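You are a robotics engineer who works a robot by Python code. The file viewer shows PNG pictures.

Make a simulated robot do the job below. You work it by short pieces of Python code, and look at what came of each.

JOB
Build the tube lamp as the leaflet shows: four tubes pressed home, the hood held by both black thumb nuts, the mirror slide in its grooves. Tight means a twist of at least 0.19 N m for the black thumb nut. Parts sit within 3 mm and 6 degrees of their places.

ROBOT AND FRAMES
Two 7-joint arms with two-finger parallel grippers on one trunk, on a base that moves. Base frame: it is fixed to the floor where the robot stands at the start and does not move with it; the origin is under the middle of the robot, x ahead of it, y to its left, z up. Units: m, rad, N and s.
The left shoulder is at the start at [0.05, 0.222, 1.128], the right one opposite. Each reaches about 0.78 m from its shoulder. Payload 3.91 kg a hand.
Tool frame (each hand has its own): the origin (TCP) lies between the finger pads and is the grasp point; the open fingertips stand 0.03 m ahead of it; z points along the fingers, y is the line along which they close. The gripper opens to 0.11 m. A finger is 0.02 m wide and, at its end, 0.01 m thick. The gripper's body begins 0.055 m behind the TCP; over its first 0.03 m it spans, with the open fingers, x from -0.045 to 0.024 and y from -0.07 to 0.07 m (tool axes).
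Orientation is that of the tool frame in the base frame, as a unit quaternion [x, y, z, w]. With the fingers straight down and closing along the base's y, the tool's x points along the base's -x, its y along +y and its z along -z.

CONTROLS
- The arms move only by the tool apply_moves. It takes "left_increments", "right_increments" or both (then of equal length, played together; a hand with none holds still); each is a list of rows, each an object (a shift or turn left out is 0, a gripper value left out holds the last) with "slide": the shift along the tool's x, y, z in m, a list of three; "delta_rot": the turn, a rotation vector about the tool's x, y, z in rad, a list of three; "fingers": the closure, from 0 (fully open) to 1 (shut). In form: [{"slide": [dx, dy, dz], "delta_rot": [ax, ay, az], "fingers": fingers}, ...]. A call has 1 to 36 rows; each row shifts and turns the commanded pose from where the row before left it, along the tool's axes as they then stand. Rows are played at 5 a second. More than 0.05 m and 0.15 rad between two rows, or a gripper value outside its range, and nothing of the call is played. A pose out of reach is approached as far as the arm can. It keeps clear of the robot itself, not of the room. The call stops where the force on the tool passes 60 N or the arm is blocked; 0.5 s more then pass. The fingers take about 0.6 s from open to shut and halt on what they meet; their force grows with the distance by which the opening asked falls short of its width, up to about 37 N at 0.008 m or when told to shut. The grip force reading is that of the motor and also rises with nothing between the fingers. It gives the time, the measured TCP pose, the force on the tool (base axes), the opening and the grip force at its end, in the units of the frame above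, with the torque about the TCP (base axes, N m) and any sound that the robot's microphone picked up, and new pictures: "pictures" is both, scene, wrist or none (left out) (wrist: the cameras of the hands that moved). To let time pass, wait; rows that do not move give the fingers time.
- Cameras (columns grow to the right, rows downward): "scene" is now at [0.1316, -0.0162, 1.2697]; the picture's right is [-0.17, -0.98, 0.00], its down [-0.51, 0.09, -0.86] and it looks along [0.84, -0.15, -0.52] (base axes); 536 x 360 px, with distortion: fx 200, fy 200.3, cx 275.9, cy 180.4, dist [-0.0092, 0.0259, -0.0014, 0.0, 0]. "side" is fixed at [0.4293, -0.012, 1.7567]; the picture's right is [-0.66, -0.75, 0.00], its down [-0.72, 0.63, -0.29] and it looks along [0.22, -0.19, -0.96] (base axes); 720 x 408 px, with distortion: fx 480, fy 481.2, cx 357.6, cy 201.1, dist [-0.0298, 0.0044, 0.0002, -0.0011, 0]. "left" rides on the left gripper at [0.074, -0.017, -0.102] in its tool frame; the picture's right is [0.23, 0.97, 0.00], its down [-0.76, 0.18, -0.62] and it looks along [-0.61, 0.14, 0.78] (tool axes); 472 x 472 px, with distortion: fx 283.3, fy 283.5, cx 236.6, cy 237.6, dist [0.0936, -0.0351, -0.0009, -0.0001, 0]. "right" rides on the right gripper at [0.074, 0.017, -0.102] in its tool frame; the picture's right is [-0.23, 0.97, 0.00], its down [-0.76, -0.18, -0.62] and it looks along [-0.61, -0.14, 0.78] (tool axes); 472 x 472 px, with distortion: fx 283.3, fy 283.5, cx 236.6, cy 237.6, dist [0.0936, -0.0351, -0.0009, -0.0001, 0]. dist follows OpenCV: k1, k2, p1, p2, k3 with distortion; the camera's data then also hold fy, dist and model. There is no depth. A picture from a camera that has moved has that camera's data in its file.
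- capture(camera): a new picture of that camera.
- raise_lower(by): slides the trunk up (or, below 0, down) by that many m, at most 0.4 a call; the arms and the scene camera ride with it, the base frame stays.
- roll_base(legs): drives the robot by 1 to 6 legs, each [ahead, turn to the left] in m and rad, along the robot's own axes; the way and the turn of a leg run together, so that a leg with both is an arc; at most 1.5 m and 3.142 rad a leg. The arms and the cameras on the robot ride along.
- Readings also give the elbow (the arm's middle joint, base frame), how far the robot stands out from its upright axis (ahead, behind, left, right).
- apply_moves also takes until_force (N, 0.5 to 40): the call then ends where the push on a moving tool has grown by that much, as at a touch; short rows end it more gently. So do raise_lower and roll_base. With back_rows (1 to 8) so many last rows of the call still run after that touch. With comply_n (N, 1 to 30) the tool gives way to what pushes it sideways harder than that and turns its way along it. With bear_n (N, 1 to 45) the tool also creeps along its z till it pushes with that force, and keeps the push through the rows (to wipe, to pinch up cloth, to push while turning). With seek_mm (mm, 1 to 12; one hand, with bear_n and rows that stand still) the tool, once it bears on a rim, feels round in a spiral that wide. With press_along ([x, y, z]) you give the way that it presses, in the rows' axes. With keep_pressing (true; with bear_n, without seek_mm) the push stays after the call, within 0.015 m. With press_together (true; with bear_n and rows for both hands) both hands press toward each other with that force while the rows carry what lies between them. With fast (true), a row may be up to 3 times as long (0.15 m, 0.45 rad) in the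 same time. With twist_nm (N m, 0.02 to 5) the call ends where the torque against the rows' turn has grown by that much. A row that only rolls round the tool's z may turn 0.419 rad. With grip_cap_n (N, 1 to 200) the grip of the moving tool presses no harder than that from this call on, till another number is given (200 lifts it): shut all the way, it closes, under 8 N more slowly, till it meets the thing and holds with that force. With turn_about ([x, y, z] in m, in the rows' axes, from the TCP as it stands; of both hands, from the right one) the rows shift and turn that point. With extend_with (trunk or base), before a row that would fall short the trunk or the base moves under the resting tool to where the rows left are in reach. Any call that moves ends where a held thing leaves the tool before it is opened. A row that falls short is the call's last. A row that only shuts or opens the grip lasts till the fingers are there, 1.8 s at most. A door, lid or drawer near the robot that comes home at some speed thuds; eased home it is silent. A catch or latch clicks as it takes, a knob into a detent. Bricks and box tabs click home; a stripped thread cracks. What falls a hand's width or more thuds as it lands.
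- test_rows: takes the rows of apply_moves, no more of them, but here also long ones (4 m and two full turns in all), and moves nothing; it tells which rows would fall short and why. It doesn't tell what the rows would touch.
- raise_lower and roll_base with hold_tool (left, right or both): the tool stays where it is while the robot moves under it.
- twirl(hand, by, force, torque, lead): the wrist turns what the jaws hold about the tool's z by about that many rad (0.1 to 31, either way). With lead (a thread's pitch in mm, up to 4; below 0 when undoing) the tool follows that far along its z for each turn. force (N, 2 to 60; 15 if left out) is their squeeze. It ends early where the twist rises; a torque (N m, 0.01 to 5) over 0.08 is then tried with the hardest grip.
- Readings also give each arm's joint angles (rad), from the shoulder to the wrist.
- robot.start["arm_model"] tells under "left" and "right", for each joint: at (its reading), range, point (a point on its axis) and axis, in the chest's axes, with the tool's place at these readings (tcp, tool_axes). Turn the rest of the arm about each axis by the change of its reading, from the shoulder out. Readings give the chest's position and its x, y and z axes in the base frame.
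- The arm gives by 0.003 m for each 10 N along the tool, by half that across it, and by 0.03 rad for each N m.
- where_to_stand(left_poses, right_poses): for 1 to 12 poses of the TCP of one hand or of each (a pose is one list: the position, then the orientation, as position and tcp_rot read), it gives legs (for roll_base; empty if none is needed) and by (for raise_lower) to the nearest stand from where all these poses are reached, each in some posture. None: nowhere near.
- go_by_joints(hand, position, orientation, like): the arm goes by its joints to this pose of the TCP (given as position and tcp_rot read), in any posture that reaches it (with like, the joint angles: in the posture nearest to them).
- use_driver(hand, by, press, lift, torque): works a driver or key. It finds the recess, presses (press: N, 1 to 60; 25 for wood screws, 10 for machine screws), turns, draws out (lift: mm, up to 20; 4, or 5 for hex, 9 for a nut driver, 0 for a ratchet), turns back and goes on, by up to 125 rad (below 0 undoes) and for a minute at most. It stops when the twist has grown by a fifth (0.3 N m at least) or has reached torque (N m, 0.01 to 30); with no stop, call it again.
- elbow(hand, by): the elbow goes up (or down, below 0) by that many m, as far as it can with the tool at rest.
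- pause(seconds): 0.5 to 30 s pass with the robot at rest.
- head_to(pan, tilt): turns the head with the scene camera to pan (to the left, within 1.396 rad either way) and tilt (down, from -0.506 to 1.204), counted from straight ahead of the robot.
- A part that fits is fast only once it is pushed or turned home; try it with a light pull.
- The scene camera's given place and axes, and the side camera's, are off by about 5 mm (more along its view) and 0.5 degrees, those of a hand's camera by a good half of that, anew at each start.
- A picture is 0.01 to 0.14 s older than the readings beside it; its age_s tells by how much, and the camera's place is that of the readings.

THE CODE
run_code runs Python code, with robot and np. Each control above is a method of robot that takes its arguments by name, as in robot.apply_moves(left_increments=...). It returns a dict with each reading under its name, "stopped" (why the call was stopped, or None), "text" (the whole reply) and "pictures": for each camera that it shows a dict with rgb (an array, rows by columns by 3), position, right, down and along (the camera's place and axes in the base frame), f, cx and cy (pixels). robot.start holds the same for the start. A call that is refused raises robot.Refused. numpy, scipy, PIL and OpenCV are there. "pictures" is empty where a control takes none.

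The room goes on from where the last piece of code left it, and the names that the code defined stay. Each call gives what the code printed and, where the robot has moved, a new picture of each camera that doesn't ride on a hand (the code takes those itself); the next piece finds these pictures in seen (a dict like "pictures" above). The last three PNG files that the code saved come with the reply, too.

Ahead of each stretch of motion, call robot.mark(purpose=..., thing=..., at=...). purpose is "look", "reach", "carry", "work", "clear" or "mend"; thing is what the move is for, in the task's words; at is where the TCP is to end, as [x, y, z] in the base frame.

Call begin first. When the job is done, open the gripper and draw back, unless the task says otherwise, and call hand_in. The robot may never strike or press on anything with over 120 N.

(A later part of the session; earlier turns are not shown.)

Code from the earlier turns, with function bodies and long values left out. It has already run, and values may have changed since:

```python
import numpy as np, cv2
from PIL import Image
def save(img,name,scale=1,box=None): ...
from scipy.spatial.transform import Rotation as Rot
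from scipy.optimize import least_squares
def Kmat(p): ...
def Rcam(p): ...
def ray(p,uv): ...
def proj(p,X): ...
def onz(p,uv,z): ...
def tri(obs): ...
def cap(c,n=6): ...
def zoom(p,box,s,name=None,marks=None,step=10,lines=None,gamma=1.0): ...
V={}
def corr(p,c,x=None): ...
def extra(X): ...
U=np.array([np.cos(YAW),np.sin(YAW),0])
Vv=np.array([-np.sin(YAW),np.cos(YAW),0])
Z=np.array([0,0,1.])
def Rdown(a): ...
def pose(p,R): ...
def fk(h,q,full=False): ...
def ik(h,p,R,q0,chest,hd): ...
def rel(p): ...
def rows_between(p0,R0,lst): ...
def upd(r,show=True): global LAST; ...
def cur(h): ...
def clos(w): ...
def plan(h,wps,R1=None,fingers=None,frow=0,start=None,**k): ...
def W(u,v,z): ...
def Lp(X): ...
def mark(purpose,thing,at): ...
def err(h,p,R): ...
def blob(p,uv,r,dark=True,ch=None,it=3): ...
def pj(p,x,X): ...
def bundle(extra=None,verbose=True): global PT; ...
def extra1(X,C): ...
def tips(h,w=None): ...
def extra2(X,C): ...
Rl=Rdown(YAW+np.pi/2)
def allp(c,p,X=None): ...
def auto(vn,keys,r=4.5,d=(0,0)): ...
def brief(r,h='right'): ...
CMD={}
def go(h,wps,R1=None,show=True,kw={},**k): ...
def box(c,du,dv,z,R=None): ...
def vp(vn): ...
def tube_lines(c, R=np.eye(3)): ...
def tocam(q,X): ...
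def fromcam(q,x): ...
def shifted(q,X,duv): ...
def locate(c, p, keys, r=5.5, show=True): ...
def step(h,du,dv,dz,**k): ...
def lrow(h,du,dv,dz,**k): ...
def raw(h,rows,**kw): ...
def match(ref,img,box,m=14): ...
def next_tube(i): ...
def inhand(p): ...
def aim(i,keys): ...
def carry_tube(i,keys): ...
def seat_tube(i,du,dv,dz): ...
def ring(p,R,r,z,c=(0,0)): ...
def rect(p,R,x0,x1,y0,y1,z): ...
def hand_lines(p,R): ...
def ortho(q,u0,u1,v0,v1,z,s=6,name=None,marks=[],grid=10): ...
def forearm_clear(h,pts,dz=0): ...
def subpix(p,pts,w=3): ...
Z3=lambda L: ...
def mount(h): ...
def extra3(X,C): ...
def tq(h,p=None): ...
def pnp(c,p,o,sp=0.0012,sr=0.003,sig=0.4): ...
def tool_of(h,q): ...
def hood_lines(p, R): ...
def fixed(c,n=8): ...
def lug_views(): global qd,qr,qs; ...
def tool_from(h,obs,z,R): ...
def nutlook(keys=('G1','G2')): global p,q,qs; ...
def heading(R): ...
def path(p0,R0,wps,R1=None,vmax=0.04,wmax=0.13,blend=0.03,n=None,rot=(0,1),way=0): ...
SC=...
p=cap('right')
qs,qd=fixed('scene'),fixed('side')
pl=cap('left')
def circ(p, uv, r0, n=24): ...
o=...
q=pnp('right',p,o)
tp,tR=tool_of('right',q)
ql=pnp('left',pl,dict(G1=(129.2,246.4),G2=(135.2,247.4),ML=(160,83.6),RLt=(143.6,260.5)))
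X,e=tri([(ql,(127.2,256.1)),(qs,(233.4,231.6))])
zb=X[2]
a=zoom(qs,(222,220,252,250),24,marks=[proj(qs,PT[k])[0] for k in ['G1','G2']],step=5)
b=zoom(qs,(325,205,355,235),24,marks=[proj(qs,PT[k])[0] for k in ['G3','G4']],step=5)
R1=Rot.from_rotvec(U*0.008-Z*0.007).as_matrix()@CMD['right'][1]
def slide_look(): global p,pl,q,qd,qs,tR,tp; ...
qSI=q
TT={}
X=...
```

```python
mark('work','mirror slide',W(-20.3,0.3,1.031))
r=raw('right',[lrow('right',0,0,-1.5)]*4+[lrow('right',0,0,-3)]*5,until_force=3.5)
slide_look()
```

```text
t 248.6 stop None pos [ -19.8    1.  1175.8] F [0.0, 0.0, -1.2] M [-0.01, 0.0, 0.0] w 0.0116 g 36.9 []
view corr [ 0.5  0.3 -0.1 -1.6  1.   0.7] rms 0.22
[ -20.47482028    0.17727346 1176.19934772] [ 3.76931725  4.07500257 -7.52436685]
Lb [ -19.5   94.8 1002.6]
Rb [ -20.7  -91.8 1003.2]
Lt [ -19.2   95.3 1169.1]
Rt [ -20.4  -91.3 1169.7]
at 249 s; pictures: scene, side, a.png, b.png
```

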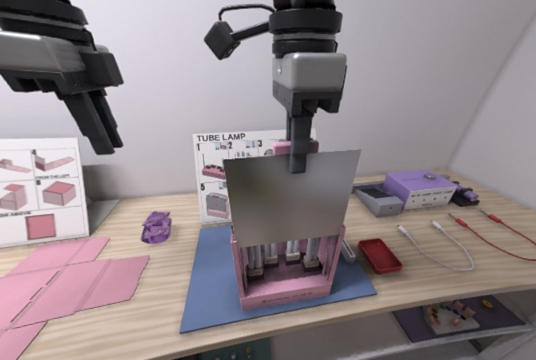

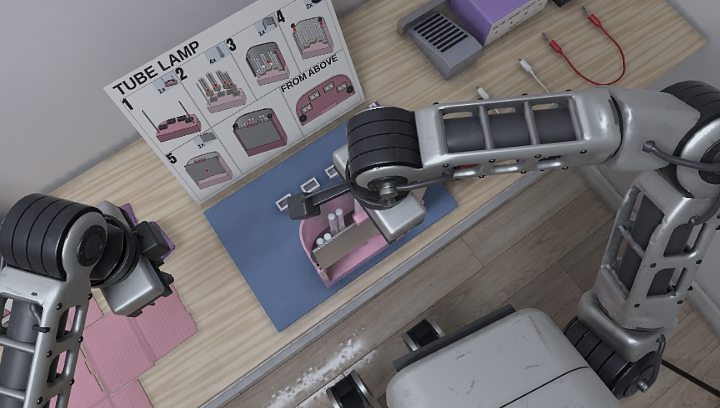

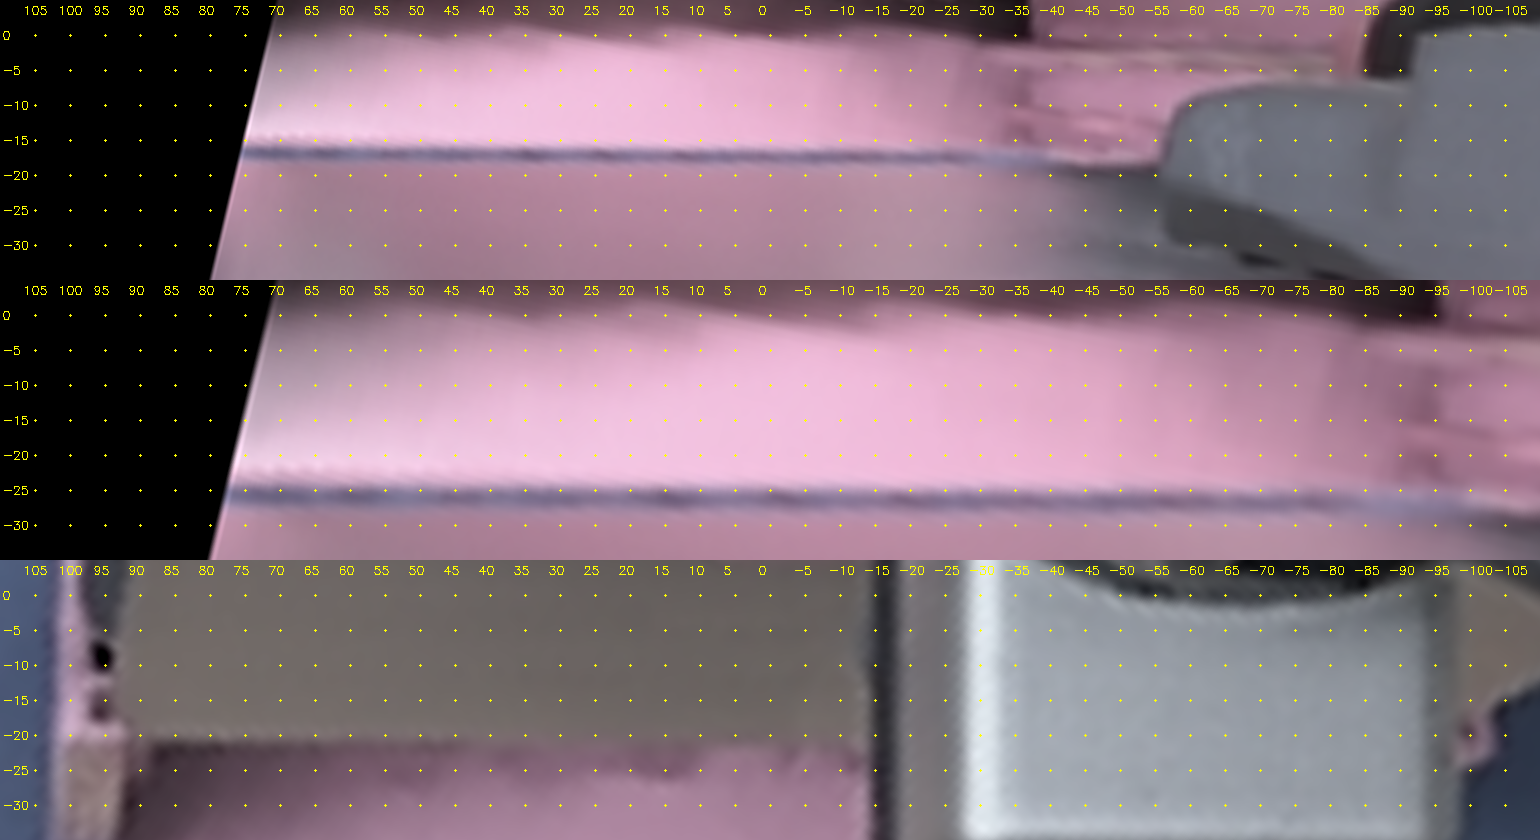

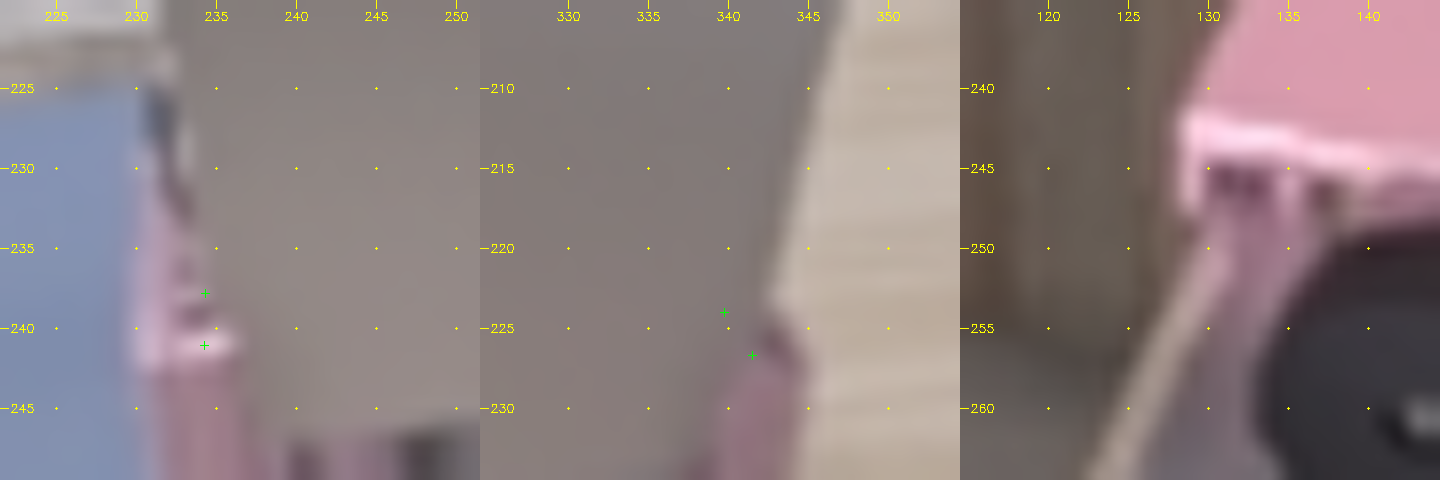

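```python
r=raw('right',[lrow('right',0,0,-5)]*28+[lrow('right',0,0,-2)]*7,until_force=8)
qs,qd=fixed('scene'),fixed('side');p=cap('right');pl=cap('left')
zoom(qs,(215,170,375,325),7,'a.png');zoom(p,(0,0,472,330),3,'b.png',step=20);zoom(qd,(285,150,445,300),7,'c.png');print(Lp(tool_of('right',corr(p,'right'))[0]))
```

```text
t 255.9 stop stopped in row 34 (right hand): the force on the tool changed by as much as was asked; the commanded pose now lies on the row's line, as far along as the tool got pos [ -20.5    1.3 1031.4] F [1.3, 0.6, 0.4] M [-0.08, -0.04, 0.0] w 0.0116 g 37.0 ["stopped in row 34 (right hand): the force on the tool changed by as much as was asked; the commanded pose now lies on the row's line, as far along as the tool got"]
[ -20.37151336    0.13087194 1030.81079397]
at 256 s; pictures: scene, side, a.png, b.png, c.png
```

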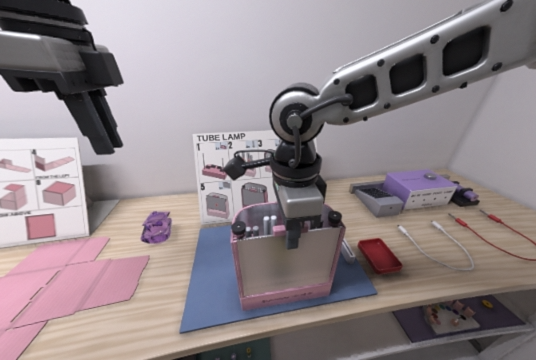

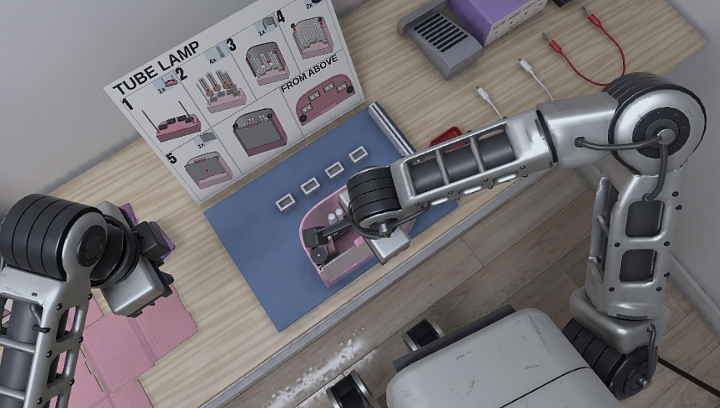

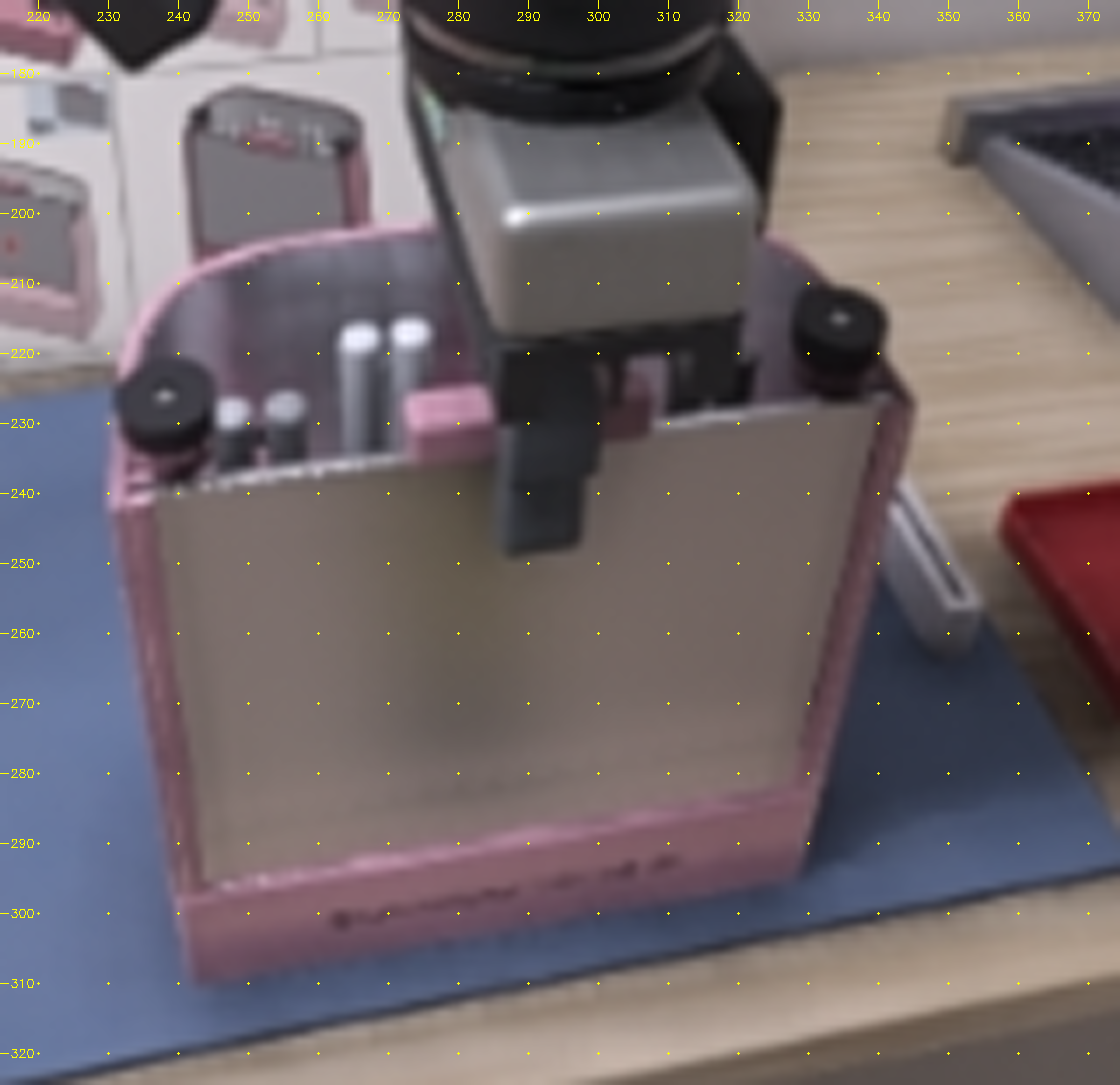

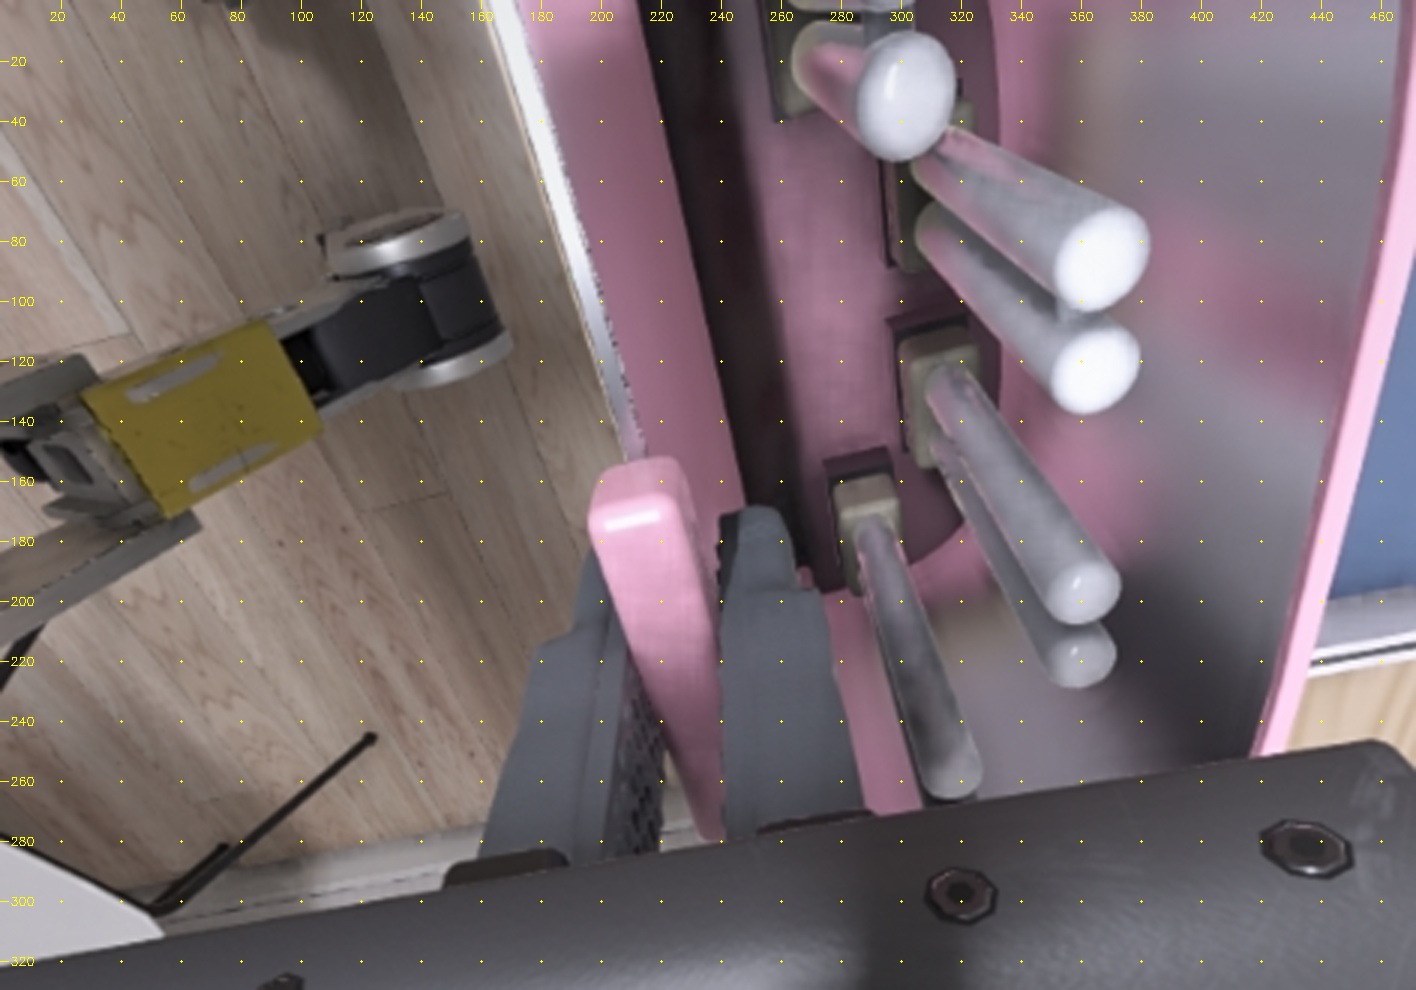

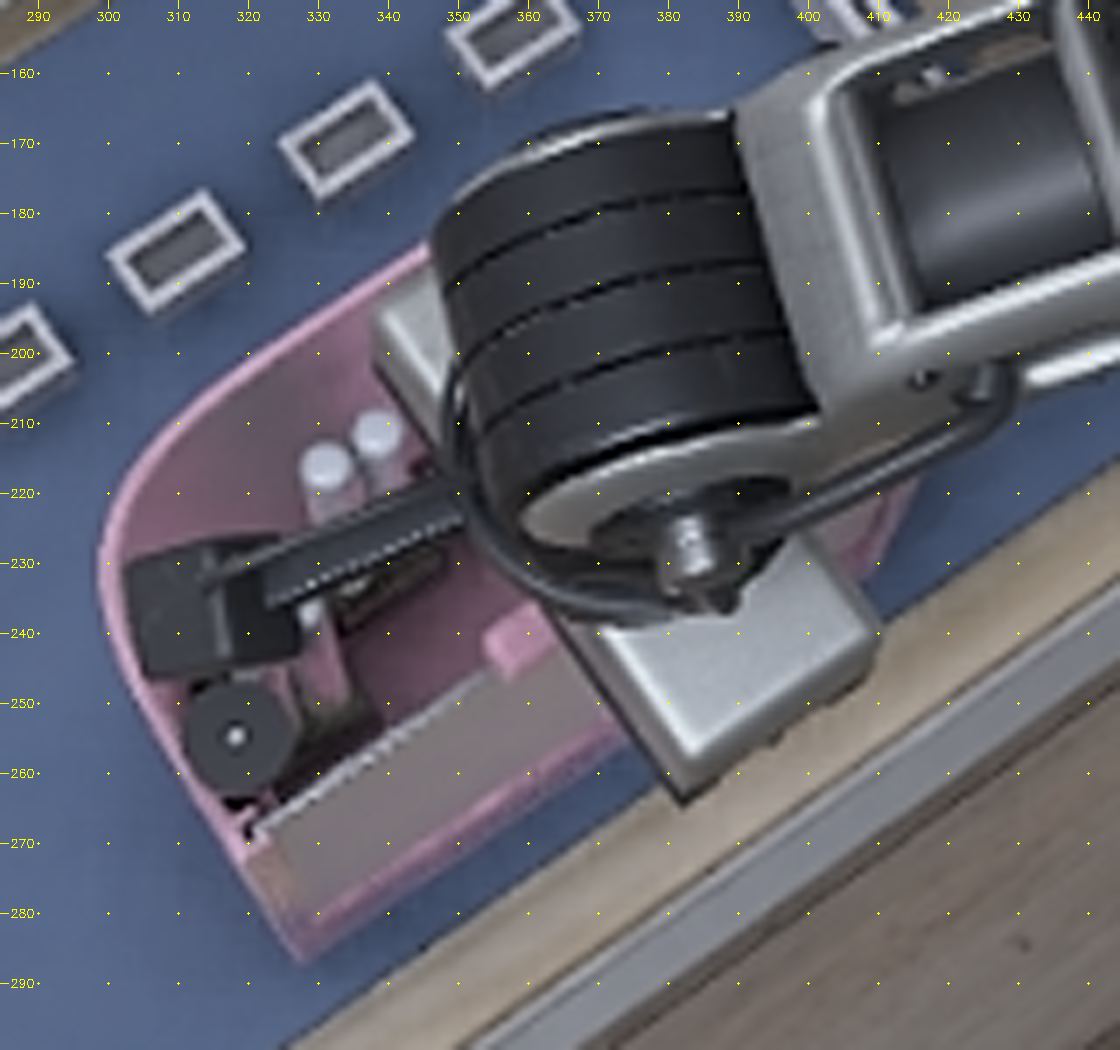

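```python
tgt=W(-60,-145,1.17)
mark('clear','mirror slide',tgt)
r=raw('right',[dict(fingers=clos(0.04))])
p0=CMD['right'][0]
r=go('right',[p0*[1,1,0]+Z*1.13,tgt],vmax=0.038,blend=0.04,fingers=0,frow=5)
qs,qd=fixed('scene'),fixed('side');p=cap('right');pl=cap('left')
zoom(qs,(215,170,375,325),7,'a.png');zoom(p,(140,0,420,200),5,'b.png',step=20)
ortho(qd,-50,90,-115,115,1.0228,6,'c.png');
for a,b in [((319.4,241),(247.7,228.3)),((326.9,235.9),(255.2,227.6)),((330.6,215.9),(265.7,217.7)),((338.2,210.7),(273,216.8)),((357.2,198.2),(291,214.7)),((364.5,193.4),(298,214)),((384.6,197),(312.8,220.8)),((391.8,192.2),(319.7,219.8))]:
    print(np.round(Lp(tri([(qd,circ(qd,a,3.6)),(qs,b)])[0]),1),end=' ')
```

```text
t 256.6 stop None pos [ -21.6    0.6 1029.7] F [0.1, -0.4, 0.2] M [0.0, 0.0, -0.01] w 0.0406 g 0.0 []
t 258.7 stop None pos [ -60.5 -147.2 1169.1] F [-0.6, 0.5, 0.0] M [0.01, -0.01, 0.01] w 0.1098 g 0.0 []
right lamp [ -60.5 -147.2 1169.1] err mm [-0.69 -2.16 -0.9 ] mrad [-3.6  2.   4.1]
[  20.3   71.8 1005.1] [  19.9   57.7 1004.9] [  43.4   34.3 1005.1] [  42.9   20.  1005.6] [  42.7  -17.2 1005.6] [  42.4  -31.6 1005.5] [  18.8  -55.  1004.8] [  18.4  -69.  1005.5]
at 259 s; pictures: scene, side, a.png, b.png, c.png
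```

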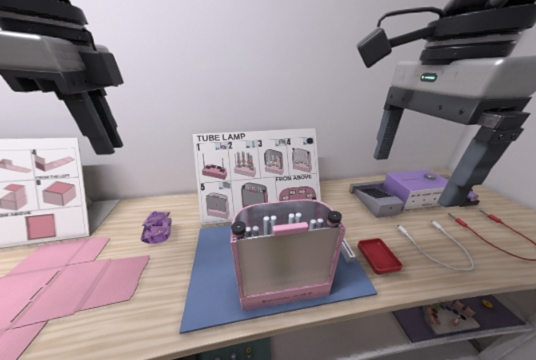

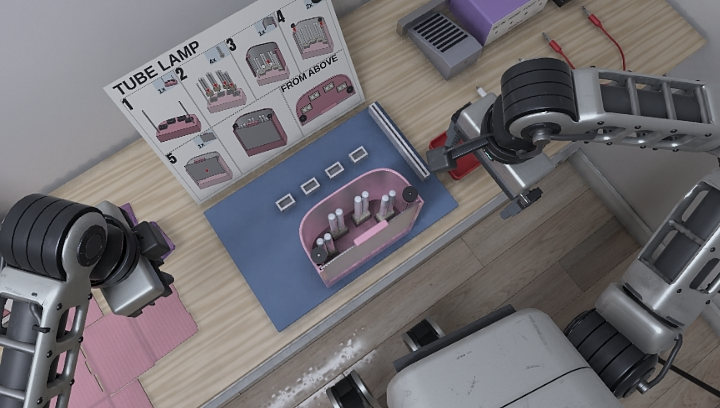

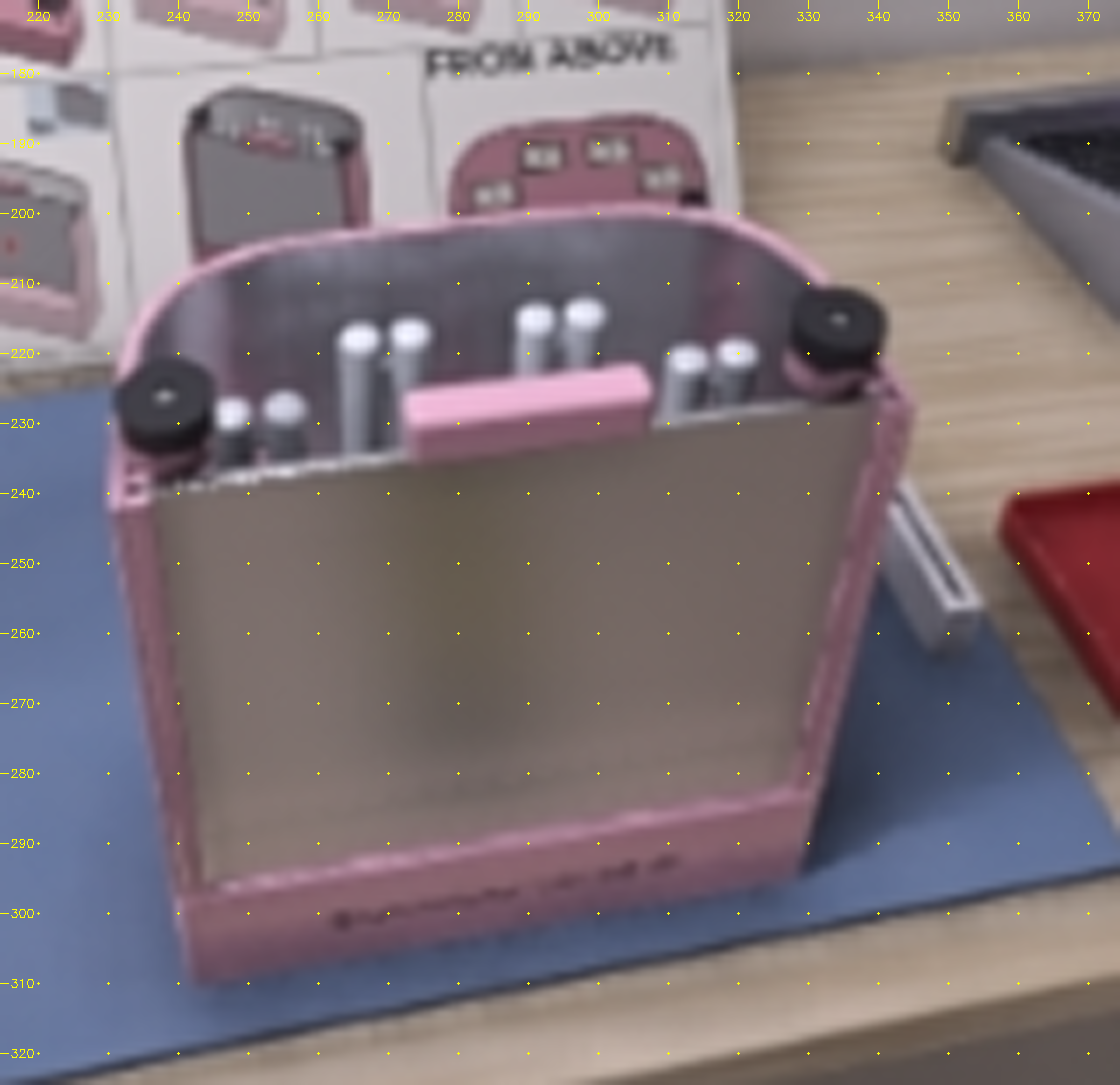

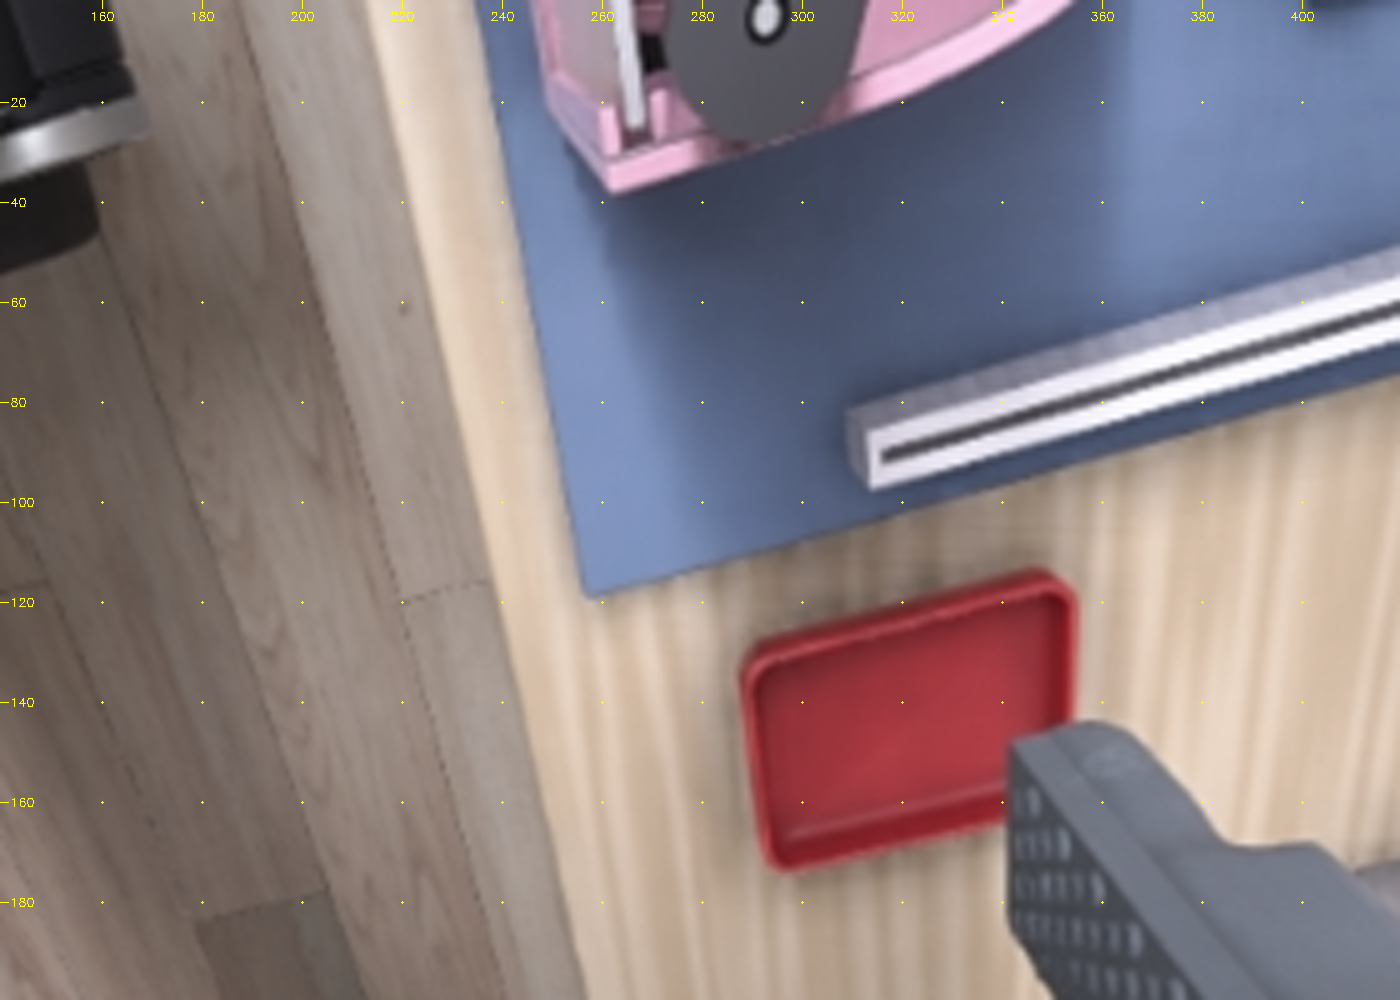

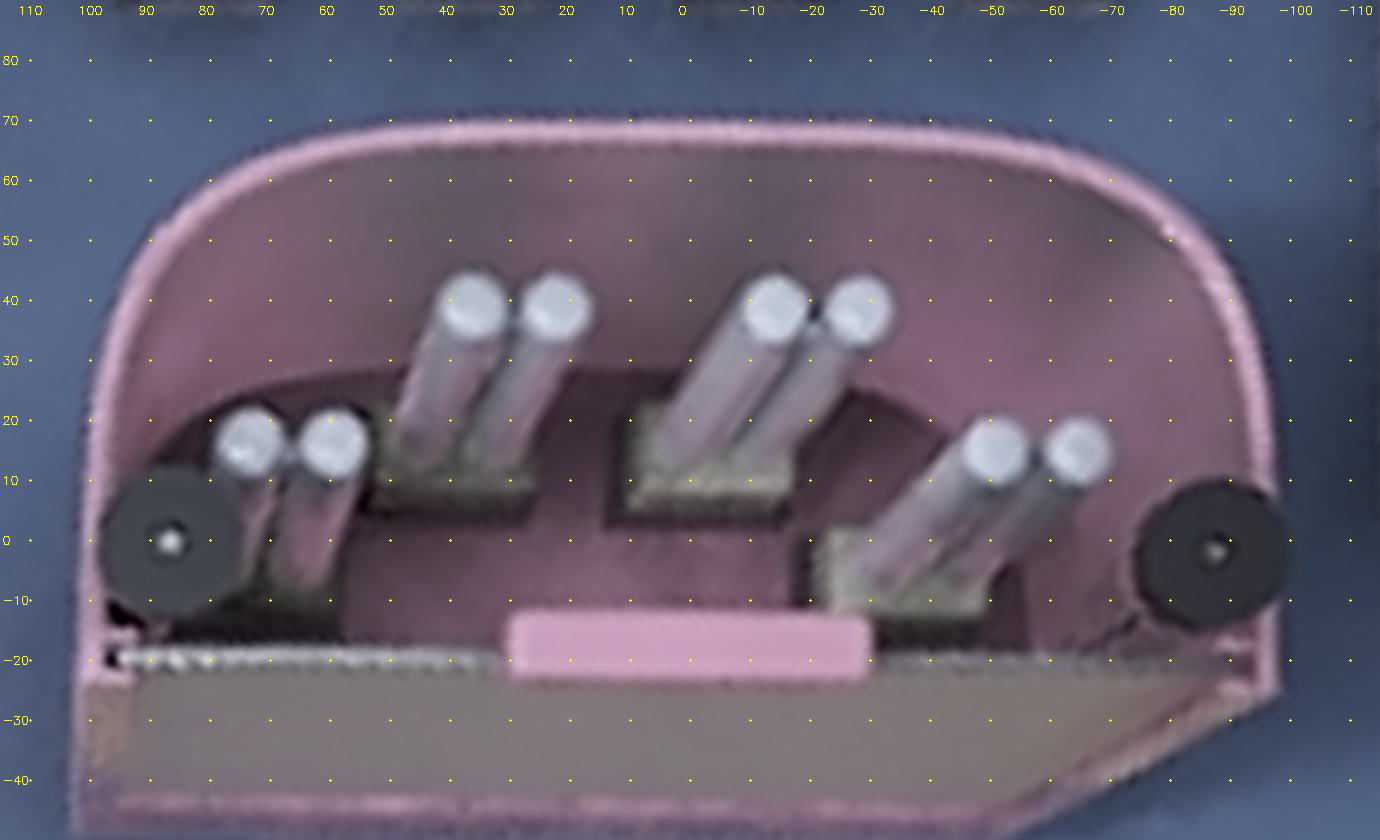

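```python
mark('clear','hood',cur('left')[0])
r=raw('left',[dict(fingers=0)])
```

```text
t 259.4 stop None pos [  70.1  266.6 1183.7] F [-0.6, -0.8, -0.4] M [0.02, 0.01, 0.0] w 0.1102 g 0.0 []
at 259 s; pictures: scene, side
```

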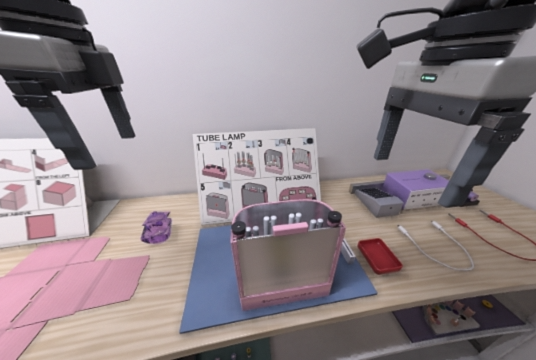

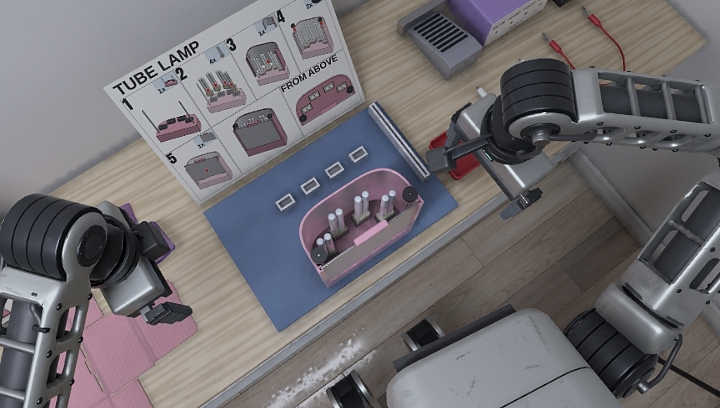

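Request:
hand_in()

```text
Handed in.
```

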